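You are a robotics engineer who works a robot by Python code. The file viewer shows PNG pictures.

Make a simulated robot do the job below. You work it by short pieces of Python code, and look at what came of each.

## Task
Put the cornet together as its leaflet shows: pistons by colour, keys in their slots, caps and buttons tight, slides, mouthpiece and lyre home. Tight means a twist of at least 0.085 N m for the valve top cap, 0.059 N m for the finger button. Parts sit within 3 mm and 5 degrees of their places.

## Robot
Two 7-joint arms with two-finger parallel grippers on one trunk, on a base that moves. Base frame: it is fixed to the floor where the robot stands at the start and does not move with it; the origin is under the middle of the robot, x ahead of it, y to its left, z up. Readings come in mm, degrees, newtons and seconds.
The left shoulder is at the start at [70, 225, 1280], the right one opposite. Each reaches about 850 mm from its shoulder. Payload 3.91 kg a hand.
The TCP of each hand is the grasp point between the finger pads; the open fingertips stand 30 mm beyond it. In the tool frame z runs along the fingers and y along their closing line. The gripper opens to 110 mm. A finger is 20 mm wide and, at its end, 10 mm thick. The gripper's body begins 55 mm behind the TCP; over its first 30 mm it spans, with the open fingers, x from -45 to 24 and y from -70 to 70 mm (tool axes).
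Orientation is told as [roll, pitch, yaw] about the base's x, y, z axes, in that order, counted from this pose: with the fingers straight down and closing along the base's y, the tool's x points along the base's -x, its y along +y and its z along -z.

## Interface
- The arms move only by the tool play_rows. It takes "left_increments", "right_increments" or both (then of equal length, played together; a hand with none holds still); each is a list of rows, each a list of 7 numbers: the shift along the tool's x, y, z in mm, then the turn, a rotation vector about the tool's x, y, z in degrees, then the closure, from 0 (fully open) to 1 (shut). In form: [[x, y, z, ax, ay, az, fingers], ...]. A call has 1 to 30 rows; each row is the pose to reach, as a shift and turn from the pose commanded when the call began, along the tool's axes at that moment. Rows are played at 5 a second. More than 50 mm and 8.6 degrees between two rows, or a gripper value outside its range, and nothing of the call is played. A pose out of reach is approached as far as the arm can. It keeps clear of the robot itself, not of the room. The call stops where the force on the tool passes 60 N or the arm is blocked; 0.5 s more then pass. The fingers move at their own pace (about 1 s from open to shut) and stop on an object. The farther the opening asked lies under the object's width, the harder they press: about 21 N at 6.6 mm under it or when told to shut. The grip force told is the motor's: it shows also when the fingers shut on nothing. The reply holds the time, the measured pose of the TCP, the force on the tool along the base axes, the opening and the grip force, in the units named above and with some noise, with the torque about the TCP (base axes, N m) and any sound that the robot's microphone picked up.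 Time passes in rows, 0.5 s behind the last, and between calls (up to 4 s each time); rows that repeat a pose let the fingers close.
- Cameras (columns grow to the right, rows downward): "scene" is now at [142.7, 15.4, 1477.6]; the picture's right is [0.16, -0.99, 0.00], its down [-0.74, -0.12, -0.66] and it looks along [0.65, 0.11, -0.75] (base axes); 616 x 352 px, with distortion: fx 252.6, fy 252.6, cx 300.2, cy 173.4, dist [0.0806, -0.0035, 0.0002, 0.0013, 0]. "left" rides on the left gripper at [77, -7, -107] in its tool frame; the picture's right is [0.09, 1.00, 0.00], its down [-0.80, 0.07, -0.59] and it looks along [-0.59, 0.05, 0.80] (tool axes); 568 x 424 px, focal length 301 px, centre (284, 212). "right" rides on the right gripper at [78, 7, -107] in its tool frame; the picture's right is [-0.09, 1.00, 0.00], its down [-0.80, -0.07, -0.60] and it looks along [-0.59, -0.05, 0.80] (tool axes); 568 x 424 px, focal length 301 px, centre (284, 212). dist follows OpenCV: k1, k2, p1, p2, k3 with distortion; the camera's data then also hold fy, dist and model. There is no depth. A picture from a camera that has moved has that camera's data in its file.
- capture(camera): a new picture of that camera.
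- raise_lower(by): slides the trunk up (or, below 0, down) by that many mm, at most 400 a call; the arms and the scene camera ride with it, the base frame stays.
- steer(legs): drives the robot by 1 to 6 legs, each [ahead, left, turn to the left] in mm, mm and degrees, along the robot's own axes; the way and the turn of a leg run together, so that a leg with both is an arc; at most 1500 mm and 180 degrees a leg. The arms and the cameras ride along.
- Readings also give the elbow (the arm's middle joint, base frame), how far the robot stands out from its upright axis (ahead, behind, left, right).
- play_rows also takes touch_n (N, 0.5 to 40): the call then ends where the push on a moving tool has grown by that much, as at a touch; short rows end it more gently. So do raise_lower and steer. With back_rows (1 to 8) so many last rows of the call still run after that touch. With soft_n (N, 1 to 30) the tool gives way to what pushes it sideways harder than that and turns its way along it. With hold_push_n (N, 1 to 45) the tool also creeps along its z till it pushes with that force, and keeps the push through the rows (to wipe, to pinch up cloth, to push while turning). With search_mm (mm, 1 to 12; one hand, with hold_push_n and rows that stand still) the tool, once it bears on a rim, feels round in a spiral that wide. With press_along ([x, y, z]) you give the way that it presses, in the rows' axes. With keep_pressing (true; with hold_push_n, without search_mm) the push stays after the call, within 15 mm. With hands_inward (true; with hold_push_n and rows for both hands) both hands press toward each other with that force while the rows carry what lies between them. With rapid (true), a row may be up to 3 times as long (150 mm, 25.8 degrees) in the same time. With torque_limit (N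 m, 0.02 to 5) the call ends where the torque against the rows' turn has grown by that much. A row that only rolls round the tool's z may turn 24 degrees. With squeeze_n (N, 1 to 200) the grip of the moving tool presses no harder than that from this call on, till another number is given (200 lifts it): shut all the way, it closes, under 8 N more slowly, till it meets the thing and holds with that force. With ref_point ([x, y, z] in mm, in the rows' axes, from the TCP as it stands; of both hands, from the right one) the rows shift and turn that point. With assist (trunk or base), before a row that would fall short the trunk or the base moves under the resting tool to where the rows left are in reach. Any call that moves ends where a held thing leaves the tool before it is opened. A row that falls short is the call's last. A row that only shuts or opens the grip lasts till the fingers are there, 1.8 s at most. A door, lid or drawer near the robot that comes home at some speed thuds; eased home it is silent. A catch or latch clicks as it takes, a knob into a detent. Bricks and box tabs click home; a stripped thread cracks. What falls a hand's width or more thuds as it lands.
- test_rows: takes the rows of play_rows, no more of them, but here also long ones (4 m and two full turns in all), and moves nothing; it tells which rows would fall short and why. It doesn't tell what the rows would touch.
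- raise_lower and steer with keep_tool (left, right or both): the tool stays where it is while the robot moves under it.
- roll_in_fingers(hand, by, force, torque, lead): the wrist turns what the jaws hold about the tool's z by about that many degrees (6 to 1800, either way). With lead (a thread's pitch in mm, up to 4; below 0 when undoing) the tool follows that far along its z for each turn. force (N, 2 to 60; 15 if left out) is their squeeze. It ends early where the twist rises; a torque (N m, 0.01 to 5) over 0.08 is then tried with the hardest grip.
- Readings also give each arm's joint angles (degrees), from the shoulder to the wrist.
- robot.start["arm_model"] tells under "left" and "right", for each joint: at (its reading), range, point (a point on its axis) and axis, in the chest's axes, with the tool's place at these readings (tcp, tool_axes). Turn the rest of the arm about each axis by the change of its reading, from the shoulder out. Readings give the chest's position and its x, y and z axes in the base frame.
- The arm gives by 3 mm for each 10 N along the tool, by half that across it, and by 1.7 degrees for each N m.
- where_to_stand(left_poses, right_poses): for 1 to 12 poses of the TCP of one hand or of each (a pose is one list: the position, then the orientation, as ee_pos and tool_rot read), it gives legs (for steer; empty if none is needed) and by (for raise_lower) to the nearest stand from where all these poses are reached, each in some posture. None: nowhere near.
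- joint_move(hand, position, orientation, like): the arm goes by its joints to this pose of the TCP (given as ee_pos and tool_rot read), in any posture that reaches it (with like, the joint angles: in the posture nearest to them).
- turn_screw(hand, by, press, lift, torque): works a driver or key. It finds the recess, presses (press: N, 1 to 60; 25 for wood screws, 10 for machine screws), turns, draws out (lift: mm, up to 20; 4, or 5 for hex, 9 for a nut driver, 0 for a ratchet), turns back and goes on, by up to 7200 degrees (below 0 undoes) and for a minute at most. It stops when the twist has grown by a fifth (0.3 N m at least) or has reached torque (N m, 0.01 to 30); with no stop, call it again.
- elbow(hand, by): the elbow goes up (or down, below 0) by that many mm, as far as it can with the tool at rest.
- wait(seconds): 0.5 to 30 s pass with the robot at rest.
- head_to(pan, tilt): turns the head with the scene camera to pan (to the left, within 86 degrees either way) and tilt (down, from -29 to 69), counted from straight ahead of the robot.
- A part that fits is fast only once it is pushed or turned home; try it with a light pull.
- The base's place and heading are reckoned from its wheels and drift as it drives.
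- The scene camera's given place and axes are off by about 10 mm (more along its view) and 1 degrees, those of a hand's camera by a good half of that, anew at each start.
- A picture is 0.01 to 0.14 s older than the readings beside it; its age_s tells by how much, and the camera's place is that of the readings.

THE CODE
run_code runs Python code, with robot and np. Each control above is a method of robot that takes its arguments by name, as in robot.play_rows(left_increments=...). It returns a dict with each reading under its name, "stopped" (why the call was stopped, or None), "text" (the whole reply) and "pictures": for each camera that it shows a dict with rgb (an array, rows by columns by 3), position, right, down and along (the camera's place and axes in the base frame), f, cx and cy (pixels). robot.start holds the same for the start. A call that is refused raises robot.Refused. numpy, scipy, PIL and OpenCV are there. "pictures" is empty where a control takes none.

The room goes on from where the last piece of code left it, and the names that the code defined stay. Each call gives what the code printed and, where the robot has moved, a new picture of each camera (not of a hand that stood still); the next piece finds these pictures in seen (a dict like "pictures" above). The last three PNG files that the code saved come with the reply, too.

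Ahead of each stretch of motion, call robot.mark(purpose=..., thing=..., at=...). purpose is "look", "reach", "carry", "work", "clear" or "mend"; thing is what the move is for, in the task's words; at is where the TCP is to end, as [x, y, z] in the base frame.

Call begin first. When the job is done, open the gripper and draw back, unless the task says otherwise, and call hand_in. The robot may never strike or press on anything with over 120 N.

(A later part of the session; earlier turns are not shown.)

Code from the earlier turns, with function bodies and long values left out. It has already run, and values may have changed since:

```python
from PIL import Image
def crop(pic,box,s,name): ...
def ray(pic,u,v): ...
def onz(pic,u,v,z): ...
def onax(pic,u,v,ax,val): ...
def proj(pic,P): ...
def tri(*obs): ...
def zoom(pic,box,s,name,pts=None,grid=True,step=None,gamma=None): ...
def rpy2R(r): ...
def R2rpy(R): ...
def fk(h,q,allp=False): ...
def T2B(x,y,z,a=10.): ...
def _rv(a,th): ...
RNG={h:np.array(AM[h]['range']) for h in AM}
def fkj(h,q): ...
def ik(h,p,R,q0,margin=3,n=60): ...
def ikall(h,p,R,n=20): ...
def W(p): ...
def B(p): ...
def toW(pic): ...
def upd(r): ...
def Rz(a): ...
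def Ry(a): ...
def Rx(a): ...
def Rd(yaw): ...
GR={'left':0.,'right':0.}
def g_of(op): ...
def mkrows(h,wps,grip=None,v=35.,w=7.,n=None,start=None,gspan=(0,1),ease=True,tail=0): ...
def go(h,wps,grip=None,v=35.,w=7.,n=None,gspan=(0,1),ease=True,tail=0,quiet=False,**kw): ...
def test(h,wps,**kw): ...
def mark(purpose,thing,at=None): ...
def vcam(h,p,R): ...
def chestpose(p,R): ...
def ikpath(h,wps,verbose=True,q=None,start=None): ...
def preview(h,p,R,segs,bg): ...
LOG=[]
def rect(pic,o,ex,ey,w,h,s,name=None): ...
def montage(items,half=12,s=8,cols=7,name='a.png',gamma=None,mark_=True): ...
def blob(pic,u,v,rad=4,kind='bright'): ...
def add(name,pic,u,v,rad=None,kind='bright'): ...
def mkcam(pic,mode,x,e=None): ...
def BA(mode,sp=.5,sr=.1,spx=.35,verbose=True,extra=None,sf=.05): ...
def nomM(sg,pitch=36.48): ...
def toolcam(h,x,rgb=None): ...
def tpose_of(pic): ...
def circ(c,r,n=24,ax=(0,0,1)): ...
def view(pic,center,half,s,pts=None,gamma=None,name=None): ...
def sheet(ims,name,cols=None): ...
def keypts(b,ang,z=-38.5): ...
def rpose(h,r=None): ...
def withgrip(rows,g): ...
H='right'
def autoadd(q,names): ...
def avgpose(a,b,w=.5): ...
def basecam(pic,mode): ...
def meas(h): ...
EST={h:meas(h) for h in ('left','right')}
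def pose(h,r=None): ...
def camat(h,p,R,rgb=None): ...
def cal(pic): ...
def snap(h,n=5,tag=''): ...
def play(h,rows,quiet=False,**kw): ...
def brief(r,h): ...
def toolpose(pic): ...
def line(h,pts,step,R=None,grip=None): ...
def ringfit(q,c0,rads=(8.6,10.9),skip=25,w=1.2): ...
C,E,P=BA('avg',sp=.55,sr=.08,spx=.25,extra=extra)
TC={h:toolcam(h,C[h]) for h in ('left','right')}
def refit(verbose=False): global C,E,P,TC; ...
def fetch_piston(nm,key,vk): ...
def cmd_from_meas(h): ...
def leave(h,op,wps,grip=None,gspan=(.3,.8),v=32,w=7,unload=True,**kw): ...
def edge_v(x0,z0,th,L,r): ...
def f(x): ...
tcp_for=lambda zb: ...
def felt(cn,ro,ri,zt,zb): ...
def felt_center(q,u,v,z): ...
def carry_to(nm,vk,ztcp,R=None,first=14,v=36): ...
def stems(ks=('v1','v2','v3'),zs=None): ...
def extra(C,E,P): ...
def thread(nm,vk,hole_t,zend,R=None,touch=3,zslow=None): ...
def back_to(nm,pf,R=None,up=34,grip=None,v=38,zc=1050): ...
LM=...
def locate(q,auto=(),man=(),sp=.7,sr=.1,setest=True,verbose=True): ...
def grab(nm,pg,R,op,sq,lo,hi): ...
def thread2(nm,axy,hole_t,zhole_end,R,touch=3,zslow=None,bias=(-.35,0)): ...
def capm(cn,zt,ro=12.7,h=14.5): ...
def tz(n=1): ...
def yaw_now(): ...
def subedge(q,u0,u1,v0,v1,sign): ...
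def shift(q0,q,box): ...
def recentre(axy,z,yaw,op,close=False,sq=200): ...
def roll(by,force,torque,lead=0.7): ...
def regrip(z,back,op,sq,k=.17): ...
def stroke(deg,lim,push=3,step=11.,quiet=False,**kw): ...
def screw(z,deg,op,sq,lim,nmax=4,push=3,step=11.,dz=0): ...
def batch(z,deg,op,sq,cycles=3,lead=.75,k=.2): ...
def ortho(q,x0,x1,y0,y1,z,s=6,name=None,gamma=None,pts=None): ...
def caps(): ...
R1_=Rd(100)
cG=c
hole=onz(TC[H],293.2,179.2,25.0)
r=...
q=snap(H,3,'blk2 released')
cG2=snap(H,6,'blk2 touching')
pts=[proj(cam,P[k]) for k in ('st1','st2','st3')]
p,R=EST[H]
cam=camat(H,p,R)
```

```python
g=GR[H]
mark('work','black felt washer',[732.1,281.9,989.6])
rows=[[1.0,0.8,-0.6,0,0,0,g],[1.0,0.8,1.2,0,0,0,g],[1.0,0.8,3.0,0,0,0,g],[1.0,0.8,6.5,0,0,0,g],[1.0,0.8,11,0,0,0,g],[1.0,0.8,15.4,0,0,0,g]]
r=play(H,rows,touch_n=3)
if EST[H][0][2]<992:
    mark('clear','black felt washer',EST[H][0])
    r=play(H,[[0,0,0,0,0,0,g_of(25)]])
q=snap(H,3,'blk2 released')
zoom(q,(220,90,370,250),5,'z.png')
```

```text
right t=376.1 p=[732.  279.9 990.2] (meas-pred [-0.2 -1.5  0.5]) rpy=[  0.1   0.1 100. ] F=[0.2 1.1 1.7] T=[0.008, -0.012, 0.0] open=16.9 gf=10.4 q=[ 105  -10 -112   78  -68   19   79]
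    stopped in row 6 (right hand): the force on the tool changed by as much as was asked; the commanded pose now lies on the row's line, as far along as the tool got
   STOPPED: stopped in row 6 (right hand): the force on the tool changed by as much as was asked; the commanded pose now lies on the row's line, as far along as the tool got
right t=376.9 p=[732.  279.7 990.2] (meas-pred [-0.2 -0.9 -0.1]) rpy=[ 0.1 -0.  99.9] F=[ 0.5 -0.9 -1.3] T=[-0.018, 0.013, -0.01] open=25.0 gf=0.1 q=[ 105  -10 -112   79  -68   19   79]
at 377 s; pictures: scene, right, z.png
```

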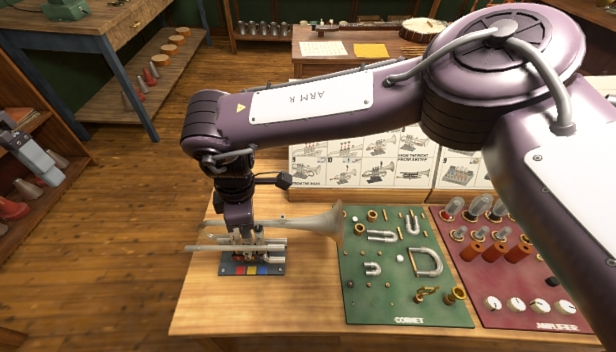

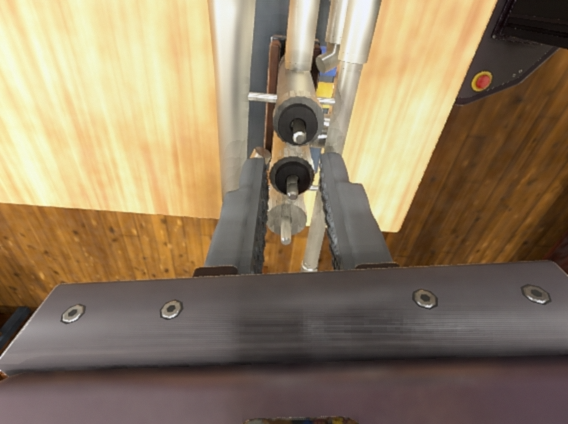

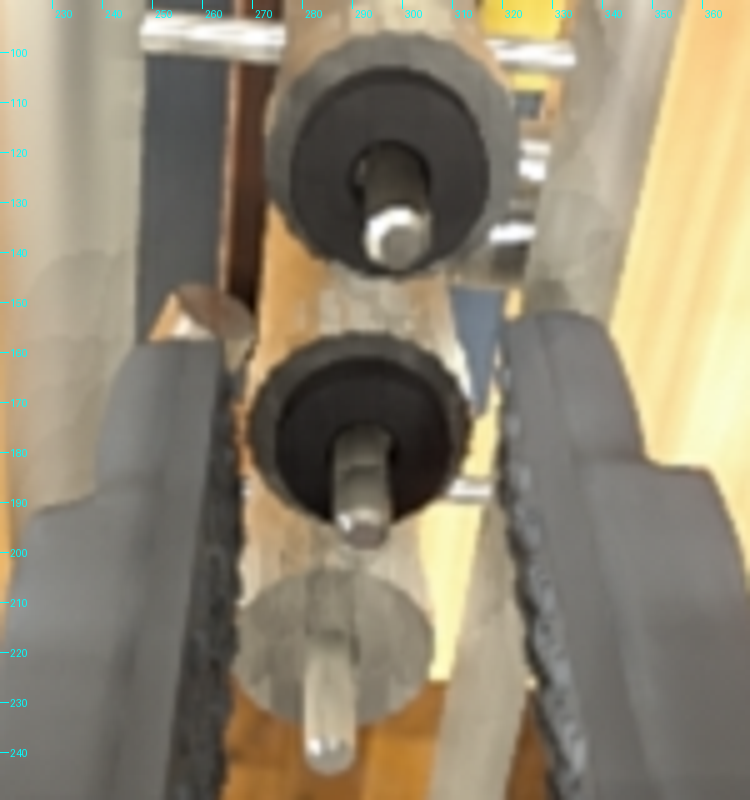

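```python
for i,l in enumerate(LOG):
    if 'est' in l: print(i,l.get('tag'),l['est'][0].round(1),np.round(R2rpy(l['est'][1]),1) if 0 else (l['est'][1][:,2].round(2),l['est'][1][:,1].round(2)))
    else: print(i,l.get('tag'),l.get('h'))
print({k:np.round(v,1).tolist() for k,v in P.items()})
print(LM)
```

```text
0 first right
1 first left
2 first scene
3 leaflet A right
4 leaflet A2 right
5 leaflet B right
6 B scene
7 above blue right
8 blue grasp right
9 blue held in cup right
10 blue over casing [ 730.3  253.  1092.8] (array([ 0.,  0., -1.]), array([1., 0., 0.]))
11 blue in [732.1 253.5 982. ] (array([-0., -0., -1.]), array([ 1.,  0., -0.]))
12 blue released [732.3 253.5 981.9] (array([-0., -0., -1.]), array([ 1.,  0., -0.]))
13  scene
14 over yellow [813.   -8.6 958.5] (array([-0.,  0., -1.]), array([ 1., -0., -0.]))
15 yellow piston over casing [ 732.2  282.  1096.2] (array([ 0.01,  0.09, -1.  ]), array([ 1.  , -0.01,  0.01]))
16 yellow over casing [ 730.2  282.8 1092.2] (array([ 0.,  0., -1.]), array([1., 0., 0.]))
17 yellow in [732.  283.5 988.8] (array([ 0.  , -0.01, -1.  ]), array([1., 0., 0.]))
18 yellow pressed [732.  283.8 989.2] (array([ 0.01, -0.01, -1.  ]), array([1.  , 0.  , 0.01]))
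19 over red [857.7  37.2 957.3] (array([-0.,  0., -1.]), array([ 1.,  0., -0.]))
20 red piston over casing [ 731.9  310.  1098.2] (array([ 0.,  0., -1.]), array([1., 0., 0.]))
21 red tilted [ 731.4  311.7 1117.1] (array([ 0.,  0., -1.]), array([1., 0., 0.]))
22  scene
23  [ 700.6  580.5 1181.7] (array([-0., -0., -1.]), array([ 0.,  1., -0.]))
24 red over casing [ 731.3  303.4 1088.1] (array([-0.  ,  0.26, -0.96]), array([ 1., -0., -0.]))
25  scene
26 red in [731.7 303.3 986.1] (array([ 0.  ,  0.27, -0.96]), array([ 1.  , -0.01, -0.  ]))
27 pistons in [731.9 303.  986. ] (array([-0.  ,  0.27, -0.96]), array([ 1.  , -0.01, -0.  ]))
28 over red3 [748.9 -53.3 869.9] (array([ 0., -0., -1.]), array([-1., -0., -0.]))
29 red3 held [748.4 -52.8 845. ] (array([ 0.,  0., -1.]), array([-1., -0., -0.]))
30 red3 over stem [ 732.   252.9 1013. ] (array([-0.,  0., -1.]), array([-1., -0.,  0.]))
31 red3 threaded [732.1 253.3 981.7] (array([ 0.,  0., -1.]), array([-1.,  0., -0.]))
32 red3 dropped [732.3 253.4 981.8] (array([ 0.,  0., -1.]), array([-1.,  0., -0.]))
33 over red2 [748.2  -9.4 869.4] (array([ 0., -0., -1.]), array([-1., -0., -0.]))
34 red2 over stem [ 731.7  282.3 1011.4] (array([-0.,  0., -1.]), array([-1.,  0.,  0.]))
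35 red2 threaded [731.5 282.5 981.5] (array([-0.,  0., -1.]), array([-1.,  0.,  0.]))
36 red2 dropped [731.8 282.7 981.5] (array([-0.,  0., -1.]), array([-1.,  0.,  0.]))
37 over red1 [749.6  16.8 864.5] (array([ 0.  ,  0.37, -0.93]), array([-1., -0., -0.]))
38 red1 held [748.   28.5 843.5] (array([-0.  ,  0.37, -0.93]), array([-1., -0.,  0.]))
39 red1 over stem [ 732.5  301.1 1012.2] (array([-0.  ,  0.38, -0.93]), array([-1., -0.,  0.]))
40 red1 threaded [731.3 301.3 984. ] (array([-0.  ,  0.37, -0.93]), array([-1., -0.,  0.]))
41 red1 dropped [731.3 301.5 984. ] (array([-0.  ,  0.37, -0.93]), array([-1., -0.,  0.]))
42 over capB [601.7  -9.9 868.8] (array([-0., -0., -1.]), array([-0.87, -0.5 ,  0.  ]))
43 capB held [603.3 -10.  846. ] (array([-0.,  0., -1.]), array([-0.87, -0.5 ,  0.  ]))
44 cap over v3 [ 731.3  253.4 1020.2] (array([-0.,  0., -1.]), array([-0.57, -0.82, -0.  ]))
45 cap on v3 [731.2 254.5 984. ] (array([-0.,  0., -1.]), array([-0.57, -0.82,  0.  ]))
46 stroke1 [731.6 253.8 983.7] (array([ 0., -0., -1.]), array([-0.57,  0.82, -0.  ]))
47 stroke2 [731.9 253.2 982.4] (array([-0., -0., -1.]), array([-0.58,  0.81, -0.  ]))
48 stroke [732.  254.8 981.6] (array([ 0., -0., -1.]), array([-0.57,  0.82, -0.  ]))
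49 stroke [732.8 254.4 980.9] (array([ 0.,  0., -1.]), array([-0.58,  0.82,  0.  ]))
50 stroke [732.  253.4 981.2] (array([ 0.01,  0.  , -1.  ]), array([-0.58,  0.82, -0.  ]))
51 before [732.8 253.4 982.4] (array([ 0.,  0., -1.]), array([-0.57, -0.82, -0.  ]))
52 after [732.  254.6 980.3] (array([-0., -0., -1.]), array([-0.57,  0.82, -0.  ]))
53 stroke [729.8 251.5 979.9] (array([-0.01, -0.01, -1.  ]), array([-0.6,  0.8,  0. ]))
54 before roll [732.1 254.  981.9] (array([ 0.  , -0.01, -1.  ]), array([-0.98, -0.18, -0.  ]))
55 after roll [732.4 254.7 982.6] (array([ 0.  , -0.01, -1.  ]), array([-0.94,  0.34, -0.01]))
56 over capA [612.4 -72.3 867.3] (array([ 0., -0., -1.]), array([-0.71, -0.71,  0.  ]))
57 capA held [611.1 -70.9 846.4] (array([-0., -0., -1.]), array([-0.71, -0.71,  0.  ]))
58 cap over v1 [ 731.1  310.8 1021.4] (array([ 0., -0., -1.]), array([-0.57, -0.82, -0.  ]))
59 cap on v1 [731.  310.6 984.9] (array([ 0.01, -0.  , -1.  ]), array([-0.57, -0.82, -0.  ]))
60 v1 stroke [731.7 309.6 982.8] (array([ 0.,  0., -1.]), array([-0.57,  0.82, -0.  ]))
61 v1 stroke [730.4 310.6 981.4] (array([-0., -0., -1.]), array([-0.88, -0.47,  0.  ]))
62 after roll v1 [731.8 312.  981.8] (array([-0.01, -0.  , -1.  ]), array([-0.94, -0.33,  0.01]))
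63 over capC [ 848.1 -118.5  868.2] (array([ 0., -0., -1.]), array([-0.97, -0.26, -0.  ]))
64 capC held [ 846.8 -117.7  848.8] (array([-0.,  0., -1.]), array([-0.97, -0.26, -0.  ]))
65 cap over v2 [ 731.6  281.1 1022.4] (array([ 0.,  0., -1.]), array([-0.83, -0.56, -0.  ]))
66 cap on v2 [732.  283.6 987.6] (array([-0.  , -0.01, -1.  ]), array([-0.85, -0.53,  0.  ]))
67 v2 stroke [731.8 281.4 984.4] (array([ 0.  , -0.01, -1.  ]), array([-0.85,  0.53, -0.  ]))
68 v2 stroke [732.3 282.  982.7] (array([ 0., -0., -1.]), array([-0.85,  0.53, -0.  ]))
69 v2 stroke [732.1 281.1 983. ] (array([-0.  , -0.01, -1.  ]), array([-0.95, -0.31,  0.  ]))
70 after roll v2 [732.3 281.4 983.1] (array([-0.  , -0.01, -1.  ]), array([-0.98, -0.18,  0.01]))
71 over blk3 [670.1 -52.8 868. ] (array([ 0.,  0., -1.]), array([-1., -0., -0.]))
72 blk3 over stem [ 731.8  254.5 1010.7] (array([ 0., -0., -1.]), array([-1., -0., -0.]))
73 blk3 threaded [731.2 254.1 990. ] (array([ 0., -0., -1.]), array([-1., -0., -0.]))
74 blk3 dropped [731.1 254.1 990.4] (array([ 0.,  0., -1.]), array([-1., -0., -0.]))
75 over blk2 [668.1  -8.  868.9] (array([ 0.,  0., -1.]), array([-0.34, -0.94, -0.  ]))
76 blk2 over stem [ 731.9  280.8 1011.3] (array([-0., -0., -1.]), array([-0.98, -0.17,  0.  ]))
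77 blk2 released [ 733.3  283.1 1005.2] (array([-0., -0., -1.]), array([-0.98, -0.17,  0.  ]))
78 blk2 touching [ 732.9  282.6 1005.1] (array([-0., -0., -1.]), array([-0.98, -0.17,  0.  ]))
79 blk2 released [732.  279.7 990.2] (array([-0., -0., -1.]), array([-0.98, -0.17,  0.  ]))
{'blue_top': [858.3, -52.3, 924.6], 'yel_top': [813.3, -7.5, 924.7], 'red_top': [858.0, 37.5, 924.7], 'btn2': [848.8, -2.2, 822.7], 'btn1': [733.5, -100.0, 822.6], 'capC': [846.8, -117.5, 823.3], 'capA': [611.0, -70.8, 823.2], 'red3': [748.6, -52.6, 818.6], 'red2': [748.6, -7.6, 818.5], 'blk3': [668.6, -53.0, 821.7], 'blk2': [668.4, -8.3, 821.7], 'pin3': [628.5, -53.3, 812.4], 'pin2': [628.4, -8.4, 812.4], 'scFL': [705.1, 353.6, 808.2], 'scFR': [704.8, 208.9, 808.2], 'v3': [732.0, 253.7, 949.5], 'v2': [731.9, 281.7, 949.3], 'v1': [731.8, 309.7, 949.3], 'lyrehole': [766.1, 201.8, 956.3], 'scBR': [760.4, 209.2, 808.1], 'red1': [748.3, 37.3, 818.5], 'blk1': [668.4, 36.8, 821.7], 'btn3': [808.5, 44.1, 822.7], 'capB': [602.9, -9.5, 823.3], 'pin1': [628.3, 36.7, 812.3], 'st1': [731.6, 310.0, 976.2], 'st2': [732.1, 281.9, 976.3], 'st3': [731.8, 253.9, 976.6]}
{'blk1': (2.9, 'bright'), 'blk2': (2.9, 'bright'), 'blk3': (2.9, 'bright'), 'pin1': (3.6, 'ng'), 'pin2': (3.6, 'ng'), 'pin3': (3.6, 'ng'), 'btn1': (10, 'bright'), 'btn2': (10, 'bright'), 'lyrehole': (4.3, 'dark'), 'scBR': (6.5, 'bright')}
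at 377 s; pictures: none, as the robot has not moved
```

```python
RT=Rx(22)@Rd(90);print(RT[:,2])
fc=np.array([668.4,36.8,819.2])
pf=fc-48*RT[:,2]
r=back_to('black felt washer',pf,RT,grip=g_of(30))
q=snap(H,5,'over blk1')
locate(q,['blk1','pin1','pin2'])
cam=camat(H,*EST[H])
zoom(q,(230,70,360,200),7,'z.png',pts=proj(cam,felt(fc,8.7,3.3,821,817.3)))
```

```text
[ 0.    0.37 -0.93]
right t=380.7 p=[667.4  19.6 863.2] (meas-pred [-1.8  1.4 -1. ]) rpy=[  0.  -22.1  90. ] F=[0.2 0.2 0.2] T=[0.0, 0.0, 0.0] open=29.9 gf=0.0 q=[  88   55 -124  115  -39   -2   53]
located [667.52  19.54 863.38] shift [ 0.12 -0.05  0.2   0.02  0.01  0.  ] [('blk1', [0.1, -0.1]), ('pin1', [0.0, 0.5]), ('pin2', [-0.1, -0.2])]
at 381 s; pictures: scene, right, z.png
```

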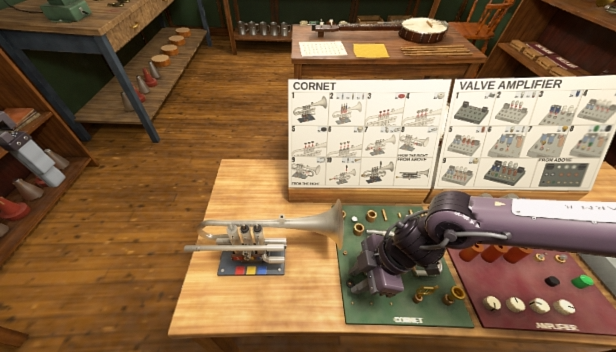

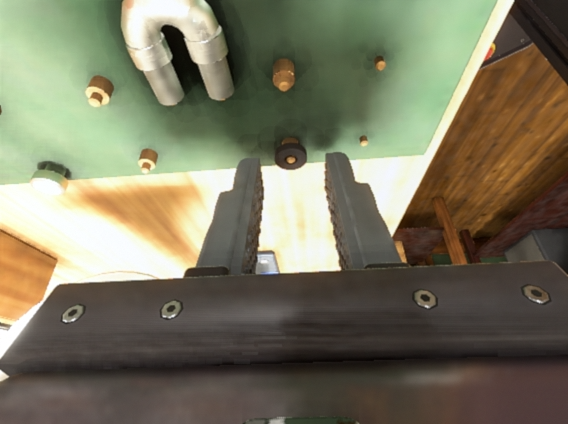

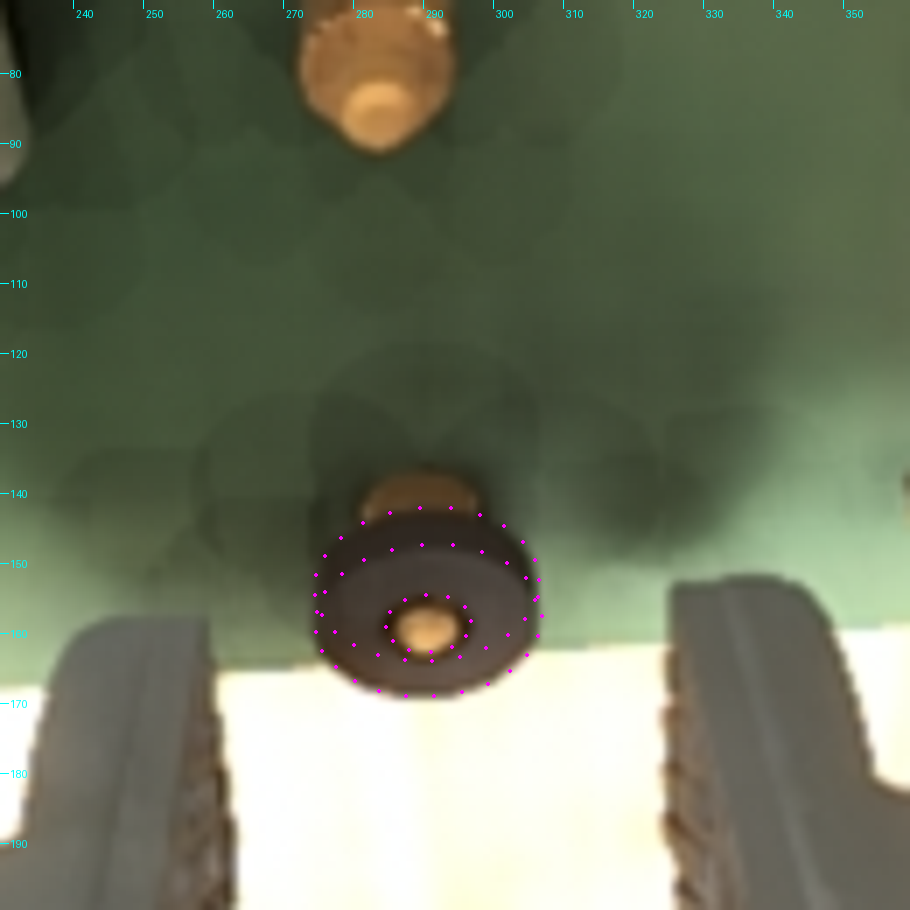

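```python
pg=fc-26*RT[:,2]
grab('black felt washer',pg,RT,30,10,14,19)
p0=EST[H][0];t=P['st1']-[0,26*RT[1,2],0];zt=1011.
wps=[(p0+[0,0,12],RT),([p0[0],p0[1]-16,890],RT),([p0[0]+5,-8,960],RT),([690,10,1030],RT),([t[0]-4,110,1052],RT),([t[0],t[1]-20,1036],RT),([t[0],t[1],zt],RT)]
mark('carry','black felt washer',[t[0],t[1],zt])
r=go(H,wps,v=36,w=8)
cG=snap(H,6,'blk1 over stem')
cam=camat(H,*EST[H])
pts=np.vstack([proj(cam,[P[k] for k in ('st1','st2','st3')]),proj(TC[H],np.array([RT.T@(x-pg) for x in felt(fc,8.7,3.3,821,817.3)]))])
print(pts[:3])
zoom(cG,(255,40,335,205),9,'z.png',pts=pts,step=5,gamma=.7)
```

```text
right t=383.4 p=[668.3  27.2 843.1] (meas-pred [-0.3  0.4 -0.7]) rpy=[  0. -22.  90.] F=[-1.5  1.4  0.4] T=[-0.006, 0.021, 0.01] open=16.1 gf=9.6 q=[  85   52 -124  112  -37   -3   53]
right t=387.4 p=[ 731.9  300.8 1010.9] (meas-pred [ 0.6  1.  -0.2]) rpy=[ -0. -22.  90.] F=[0.  0.7 0. ] T=[-0.025, -0.026, 0.0] open=16.0 gf=9.2 q=[ 100    6 -105   92  -54   10   89]
[[292.91 159.44]
 [288.65 115.09]
 [284.66  50.7 ]]
at 387 s; pictures: scene, right, z.png
```

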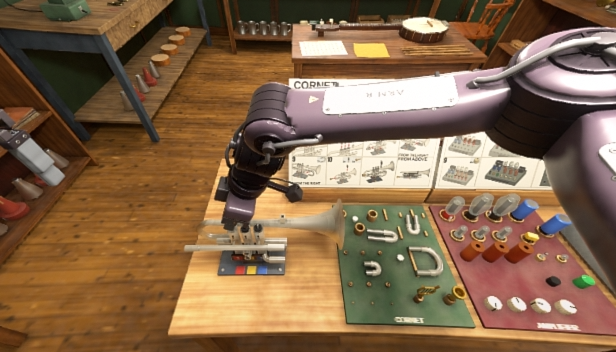

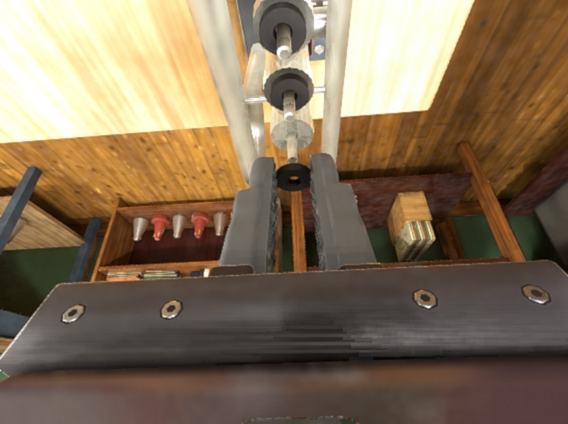

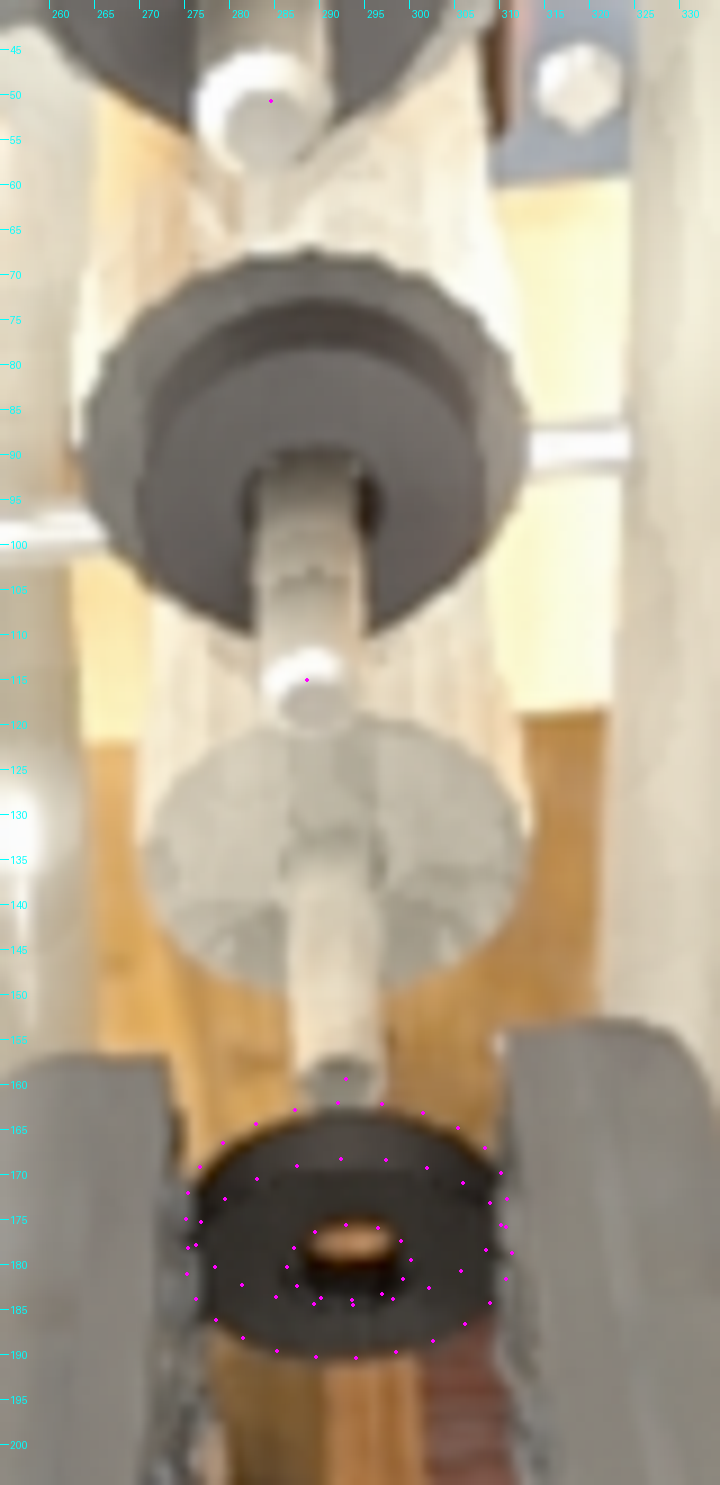

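```python
locate(cG,[],[(P['st3'],(283.9,53.4)),(P['st2'],(289.0,117.5)),(P['st1'],(292.3,161.0))],sp=1.0)
hole=RT.T@(np.array([668.4,36.8,821.])-pg)+[-0.15,0,0];print(hole)
r=thread2('black felt washer',P['st1'],hole,969.0,RT,bias=(0,0))
print(EST[H][0])
if EST[H][0][2]<996:
    mark('clear','black felt washer',EST[H][0])
    r=play(H,[[0,0,0,0,0,0,g_of(25)]])
q=snap(H,4,'blk1 released')
zoom(q,(240,90,350,220),7,'z.png',gamma=.7)
```

```text
located [ 731.72  300.22 1010.31] shift [-0.23 -0.62 -0.57  0.    0.   -0.01] [('m', [0.2, 0.1]), ('m', [-0.8, -0.3]), ('m', [0.2, 0.2])]
[-0.82  0.   24.33]
right t=389.3 p=[731.7 300.2 991.8] (meas-pred [0.2 0.3 2. ]) rpy=[ -0. -22.  90.] F=[-0.1  0.1  0.4] T=[-0.018, 0.013, -0.01] open=16.0 gf=9.7 q=[  98    6 -106   91  -52    9   88]
[731.68 300.2  991.76]
right t=390.1 p=[731.7 300.2 992.1] (meas-pred [-0.1 -0.1  1.5]) rpy=[ -0.1 -22.   90. ] F=[-0.3 -0.1  0.3] T=[0.0, 0.0, -0.02] open=24.8 gf=0.1 q=[  98    6 -106   91  -52    9   88]
at 390 s; pictures: scene, right, z.png
```

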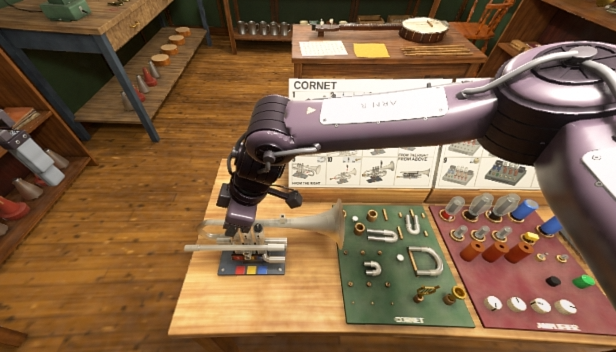

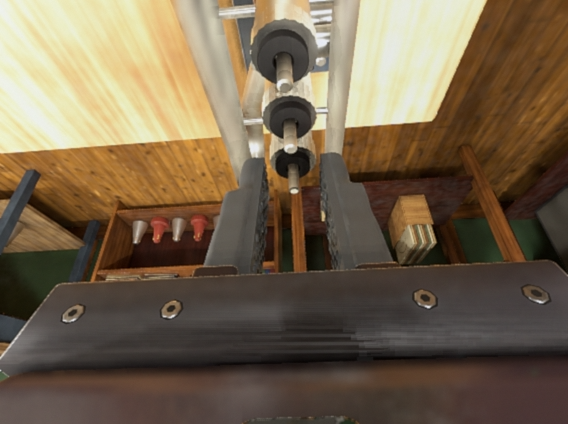

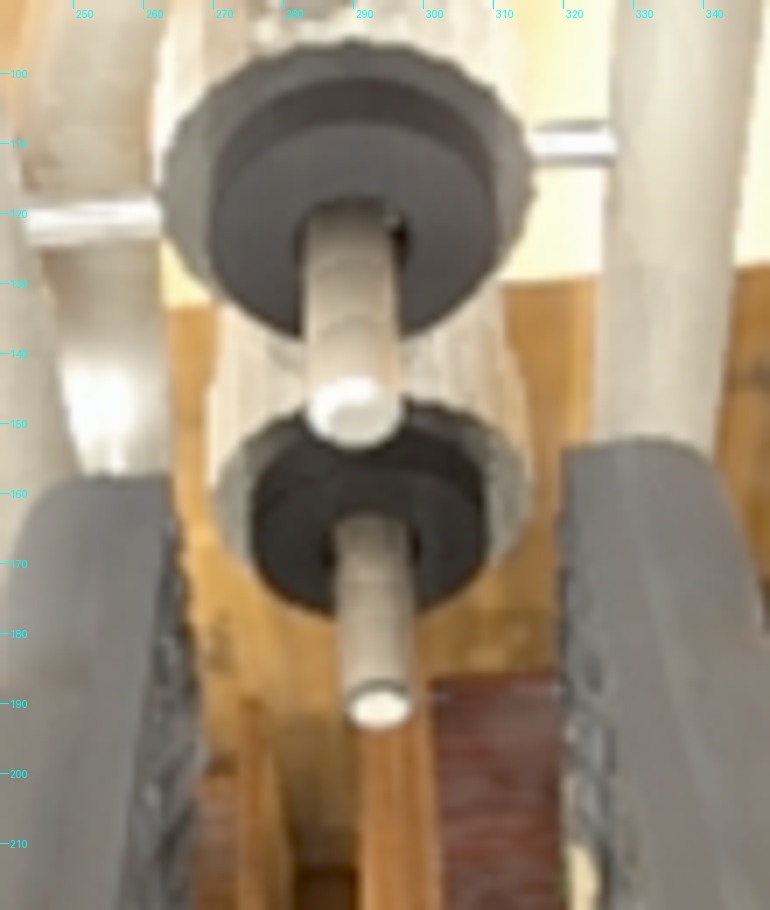

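```python
pf=np.array([733.5,-100.0,872.])
r=back_to('finger button',pf,Rd(90),grip=g_of(30))
cBt=snap(H,6,'over btn1')
locate(cBt,['btn1'])
cam=camat(H,*EST[H])
bt=lambda c,zt:np.vstack([circ([c[0],c[1],zt],8),circ([c[0],c[1],zt-5],8),circ([c[0],c[1],zt-14],5.5,12)])
zoom(cBt,(250,110,340,190),10,'z.png',pts=proj(cam,bt(P['btn1'],822.7)))
```

```text
right t=394.8 p=[ 734.9 -100.2  871.7] (meas-pred [ 2.5 -0.5 -0.5]) rpy=[ 0.   0.1 90.1] F=[0.3 0.1 0.5] T=[-0.02, 0.003, -0.04] open=29.8 gf=0.1 q=[  94   51 -124  102  -60   -3   49]
located [735.28 -99.66 872.  ] shift [ 0.42  0.59  0.26  0.01 -0.01 -0.  ] [('btn1', [-0.0, 0.1])]
at 395 s; pictures: scene, right, z.png
```

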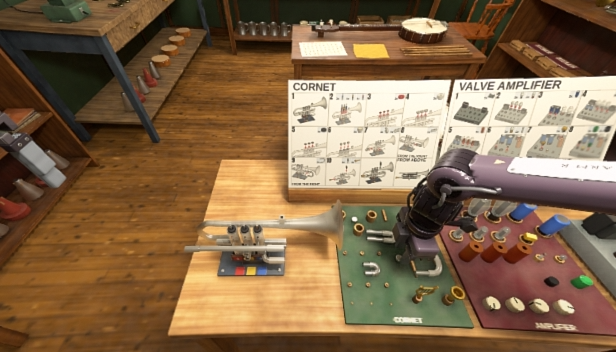

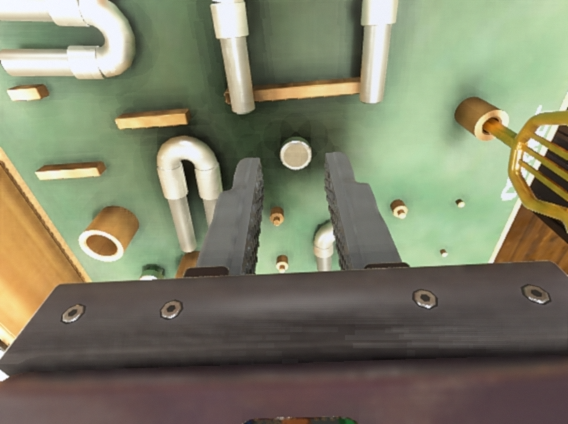

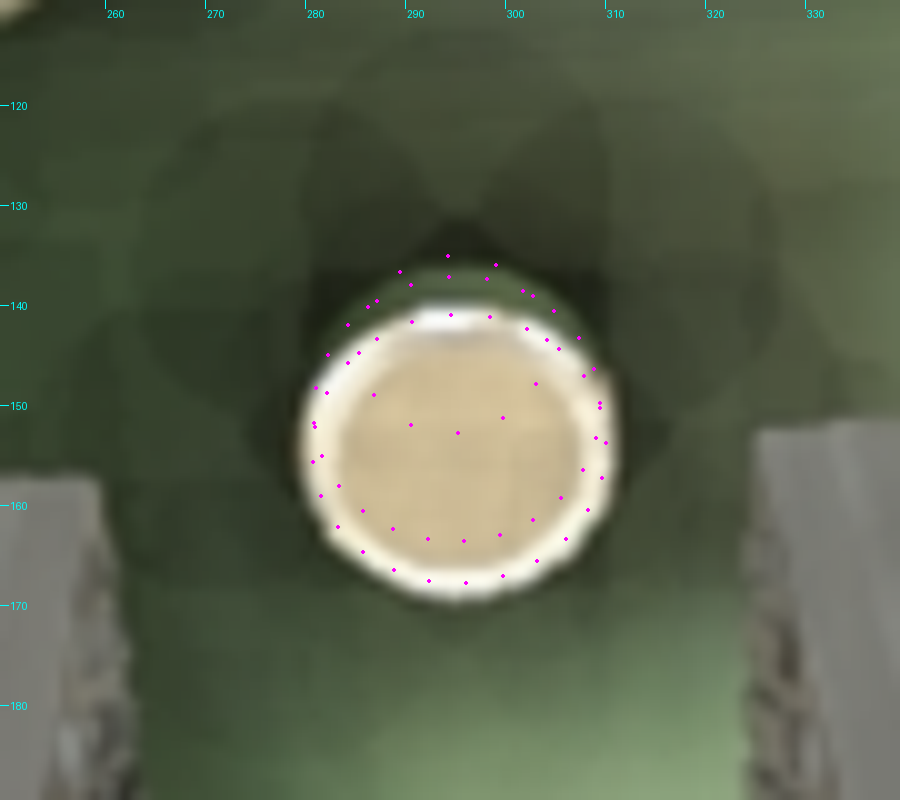

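```python
print(RNG[H].round())
pg=np.array([733.5,-100.0,846.6])
grab('finger button',pg,Rd(90),30,12,13,19)
p0=EST[H][0];t=P['st3'];zt=1022.
wps=[(p0+[0,0,25],Rd(90)),([p0[0],-95,940],Rd(105)),([p0[0],-55,1030],Rd(150)),([t[0]+2,100,1058],Rd(215)),([t[0],t[1]-20,1042],Rd(260)),([t[0],t[1],zt],Rd(270))]
ikpath(H,wps+[([t[0],t[1],1010],Rd(180)),([t[0],t[1],1010],Rd(90)),([t[0],t[1],1010],Rd(0))])
print(len(mkrows(H,wps,v=36,w=8.3)))
```

```text
[[ -66.  170.]
 [ -23.  147.]
 [-147.  147.]
 [   2.  144.]
 [ -84.   84.]
 [-115.  115.]
 [-172.  172.]]
right t=397.9 p=[733.3 -99.9 846.5] (meas-pred [-0.9  0.3 -0.4]) rpy=[-0.   0.1 90. ] F=[-0.3 -0.1  0.5] T=[-0.023, -0.016, 0.05] open=16.0 gf=12.3 q=[  88   50 -121   99  -58   -6   47]
[ 733. -100.  872.] [ 0.  0. 90.] q [  91.   52. -120.  101.  -61.   -5.   48.] err 0.0 worst 0.0
[733. -95. 940.] [  0.   0. 105.] q [ 100.   54. -118.  107.  -69.   -0.   37.] err 0.1 worst 0.1
[ 733.  -55. 1030.] [  0.   0. 150.] q [ 112.   50. -115.  112.  -77.   10.    1.] err 0.0 worst 0.1
[ 734.  100. 1058.] [   0.    0. -145.] q [ 114.   23. -111.  106.  -73.   18.  -44.] err 0.0 worst 0.1
[ 732.  234. 1042.] [   0.    0. -100.] q [ 114.   -2. -113.   88.  -67.   24.  -79.] err 0.0 worst 0.1
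[ 732.  254. 1022.] [  0.   0. -90.] q [ 112.   -7. -116.   85.  -64.   25.  -88.] err 0.0 worst 0.1
[ 732.  254. 1010.] [  0.   0. 180.] q [ 100.   -4. -104.   81.  -77.   13.   -5.] err 0.0 worst 0.1
[ 732.  254. 1010.] [ 0.  0. 90.] q [  97.   -4. -100.   79.  -81.    9.   83.] err 0.2 worst 0.3
[ 732.  254. 1010.] [0. 0. 0.] q [  97.   -4. -100.   77.  -81.   10.  169.] err 9.9 worst 9.9
29
at 398 s; pictures: scene, right
```

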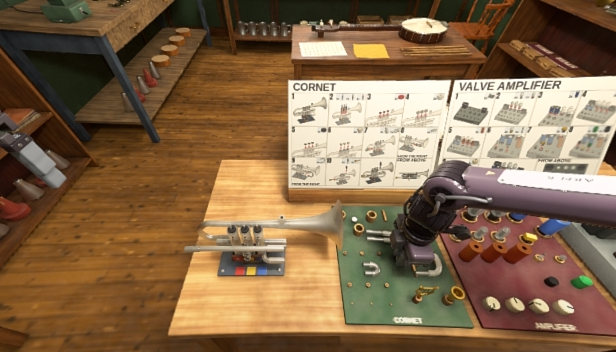

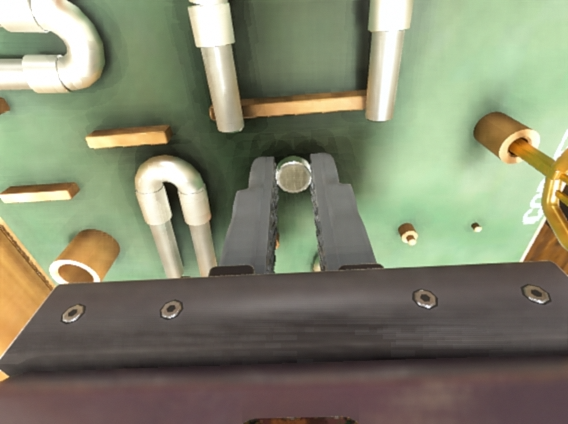

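```python
cBh=snap(H,6,'btn1 held')
mark('carry','finger button',[t[0],t[1],zt])
r=go(H,wps,v=36,w=8.3)
cG=snap(H,8,'btn over v3')
cam=camat(H,*EST[H])
pts=np.vstack([proj(cam,[P[k] for k in ('st1','st2','st3')]),proj(TC[H],circ([0,0,24],8.4))])
print(pts[:3])
zoom(cG,(255,10,335,205),7,'z.png',pts=pts,step=5)
```

```text
right t=404.1 p=[ 731.5  253.  1022.7] (meas-pred [-0.5 -1.6  1.2]) rpy=[  0.    0.  -90.1] F=[-0.1 -0.3  0. ] T=[-0.033, -0.015, 0.02] open=16.0 gf=12.2 q=[ 116   -6 -117   88  -61   26  -85]
[[284.51  36.5 ]
 [289.91 103.45]
 [292.78 156.66]]
at 404 s; pictures: scene, right, z.png
```

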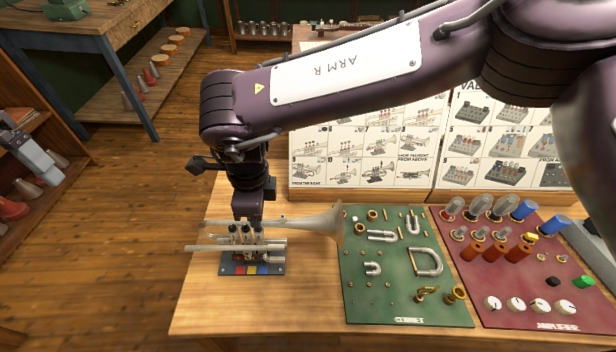

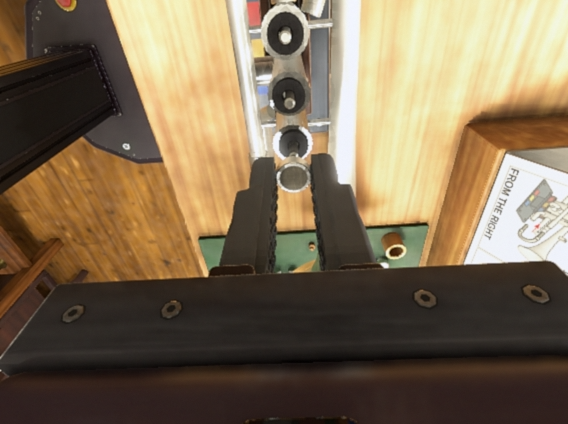

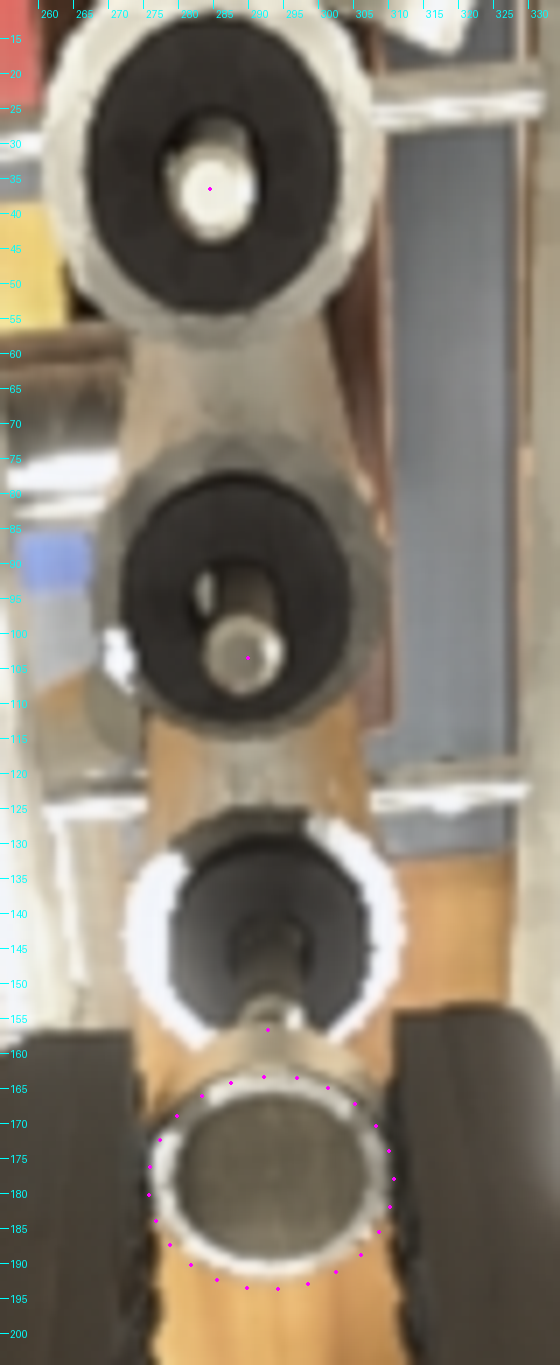

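```python
locate(cG,[],[(P['st1'],(285.0,37.2)),(P['st2'],(289.3,103.3)),(P['st3'],(293.1,157.0))])
hole=onz(TC[H],293.3,177.6,24.0);print(hole, proj(TC[H],np.array([hole[0]+5.5,hole[1],38.2])))
R=Rd(270);d=R@hole;t=P['st3'][:2]-d[:2]
mark('carry','finger button',[t[0],t[1],1010])
rows=line(H,[[t[0],t[1],1018],[t[0],t[1],1004]],[2.5,1.6],R=R)
r=play(H,rows,touch_n=2.5)
cH=snap(H,6,'btn on v3')
cam=camat(H,*EST[H])
pts=np.vstack([proj(cam,[P[k] for k in ('st1','st2','st3')]),proj(TC[H],circ([hole[0],0,24],8.4))])
zoom(cH,(255,30,335,205),7,'z.png',pts=pts,step=5)
```

```text
located [ 731.45  253.18 1022.87] shift [-0.06  0.2   0.18  0.01  0.    0.01] [('m', [-0.3, -0.2]), ('m', [0.8, 0.5]), ('m', [-0.2, -0.2])]
[ 0.79  0.09 24.  ] [292.11 153.93]
right t=406.2 p=[ 731.9  253.1 1010.9] (meas-pred [0.2 0.  6.9]) rpy=[  0.    0.1 -90.2] F=[-0.3  0.1 -1.3] T=[0.002, 0.01, -0.02] open=16.0 gf=12.4 q=[ 114   -7 -118   87  -60   26  -85]
    stopped in row 8 (right hand): the force on the tool changed by as much as was asked; the commanded pose now lies on the row's line, as far along as the tool got
   STOPPED: stopped in row 8 (right hand): the force on the tool changed by as much as was asked; the commanded pose now lies on the row's line, as far along as the tool got
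at 406 s; pictures: scene, right, z.png
```

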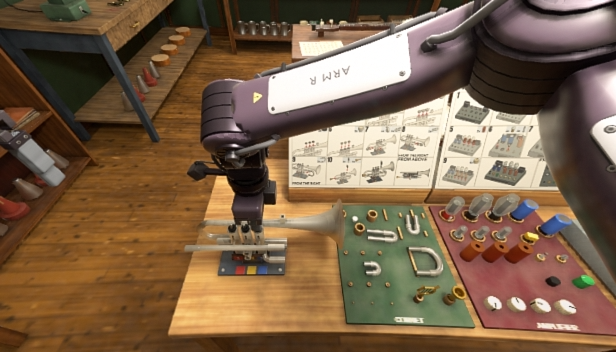

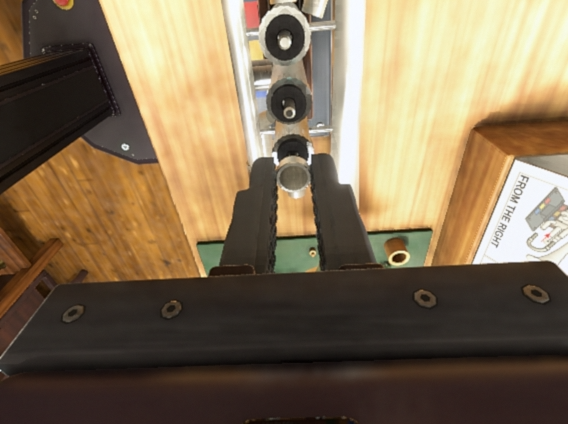

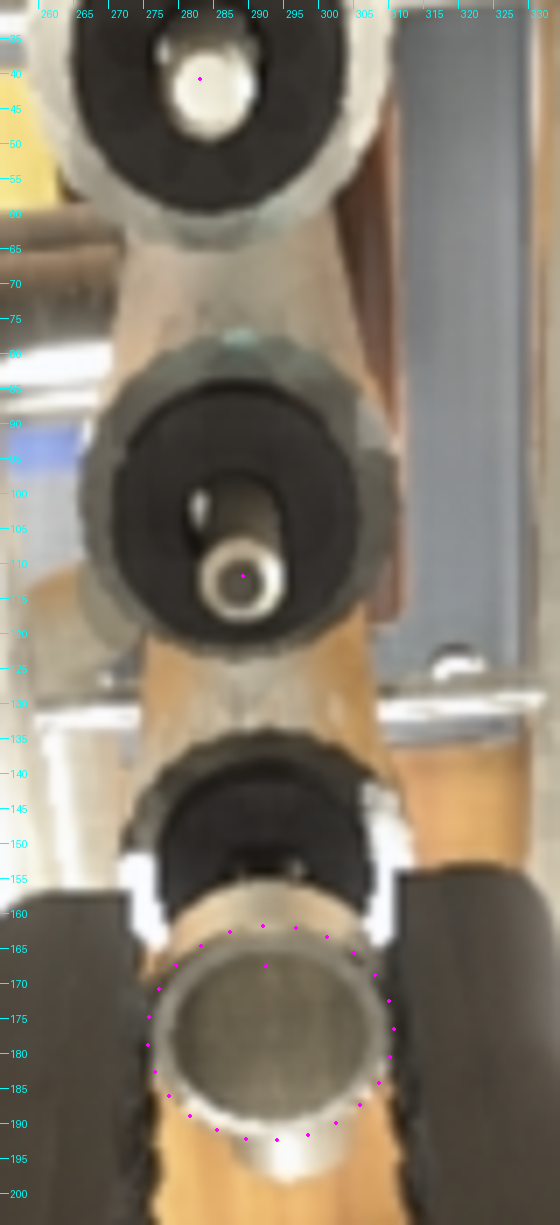

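```python
locate(cH,[],[(P['st1'],(284.2,42.6)),(P['st2'],(288.8,112.5))])
mark('work','finger button',EST[H][0])
r=stroke(245,0.08,3,step=17.)
q=snap(H,5,'btn v3 stroke')
cam=camat(H,*EST[H])
zoom(q,(230,110,360,220),7,'z.png',pts=np.vstack([proj(cam,[P[k] for k in ('st1','st2','st3')]),proj(TC[H],circ([hole[0],0,24],8.4))]),step=5)
```

```text
located [ 731.79  253.68 1011.42] shift [-0.11  0.59  0.49  0.01  0.    0.04] [('m', [-0.6, -0.3]), ('m', [0.8, 0.3])]
right t=409.8 p=[ 731.6  254.3 1010.4] (meas-pred [-0.2  0.7 -1. ]) rpy=[-0.1 -0.2 24.9] F=[ 0.  -0.3  2.8] T=[0.056, -0.03, -0.02] open=16.0 gf=12.5 q=[ 95  -2 -96  80 -85   5 148]
at 410 s; pictures: scene, right, z.png
```

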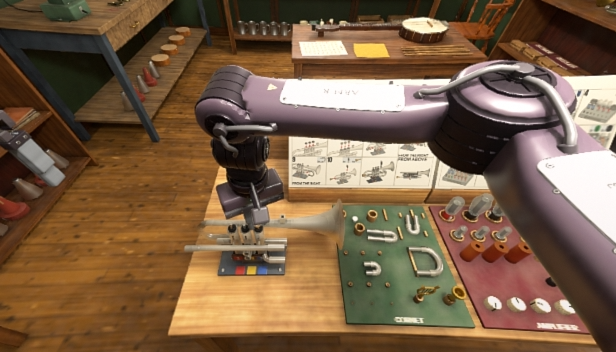

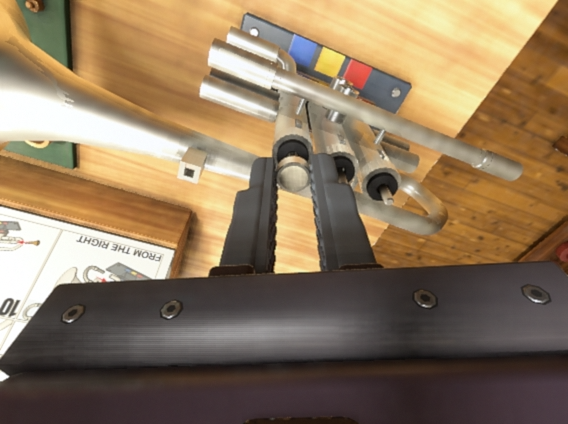

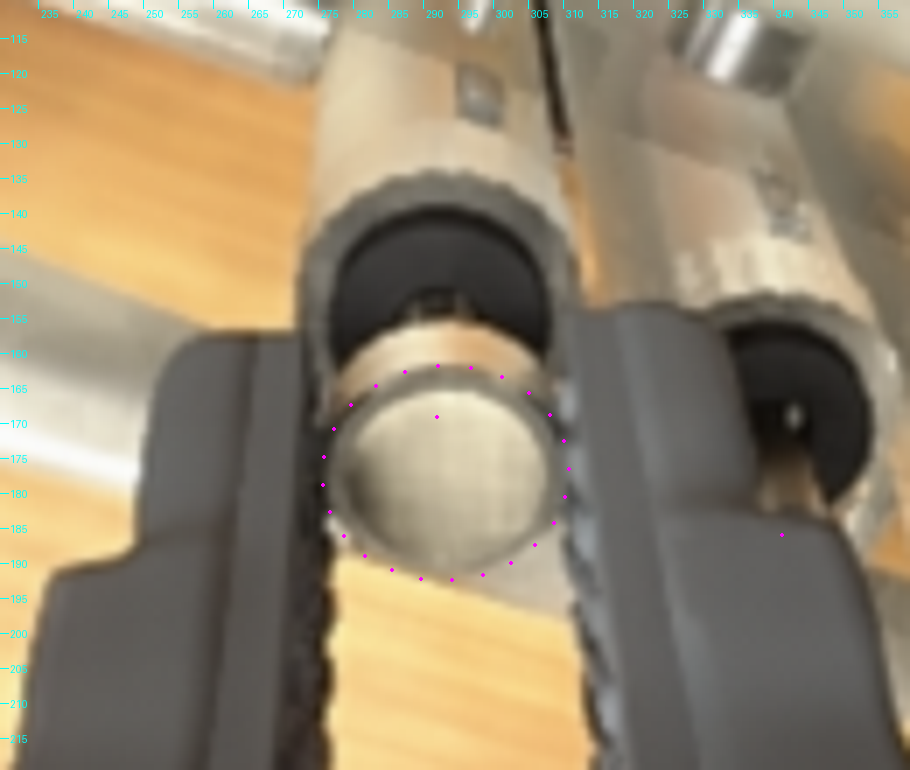

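```python
cS3=q
r=play(H,[[0,0,-1.2,0,0,0,1.],[0,0,-2.4,0,0,0,1.],[0,0,-2.4,0,0,0,1.]])
q=snap(H,5,'btn v3 pull')
im1=zoom(cS3,(260,120,330,200),8,None,step=5);im2=zoom(q,(260,120,330,200),8,None,step=5)
im=Image.new('RGB',(im1.width*2,im1.height));im.paste(im1,(0,0));im.paste(im2,(im1.width,0));im.save('z.png')
```

```text
right t=410.4 p=[ 731.5  254.3 1012.3] (meas-pred [-0.3  0.  -2.3]) rpy=[-0.1 -0.2 25. ] F=[ 1.4 -0.5 -0.5] T=[-0.017, -0.038, -0.02] open=16.0 gf=12.2 q=[ 98  -3 -99  81 -82   8 149]
at 410 s; pictures: scene, z.png
```

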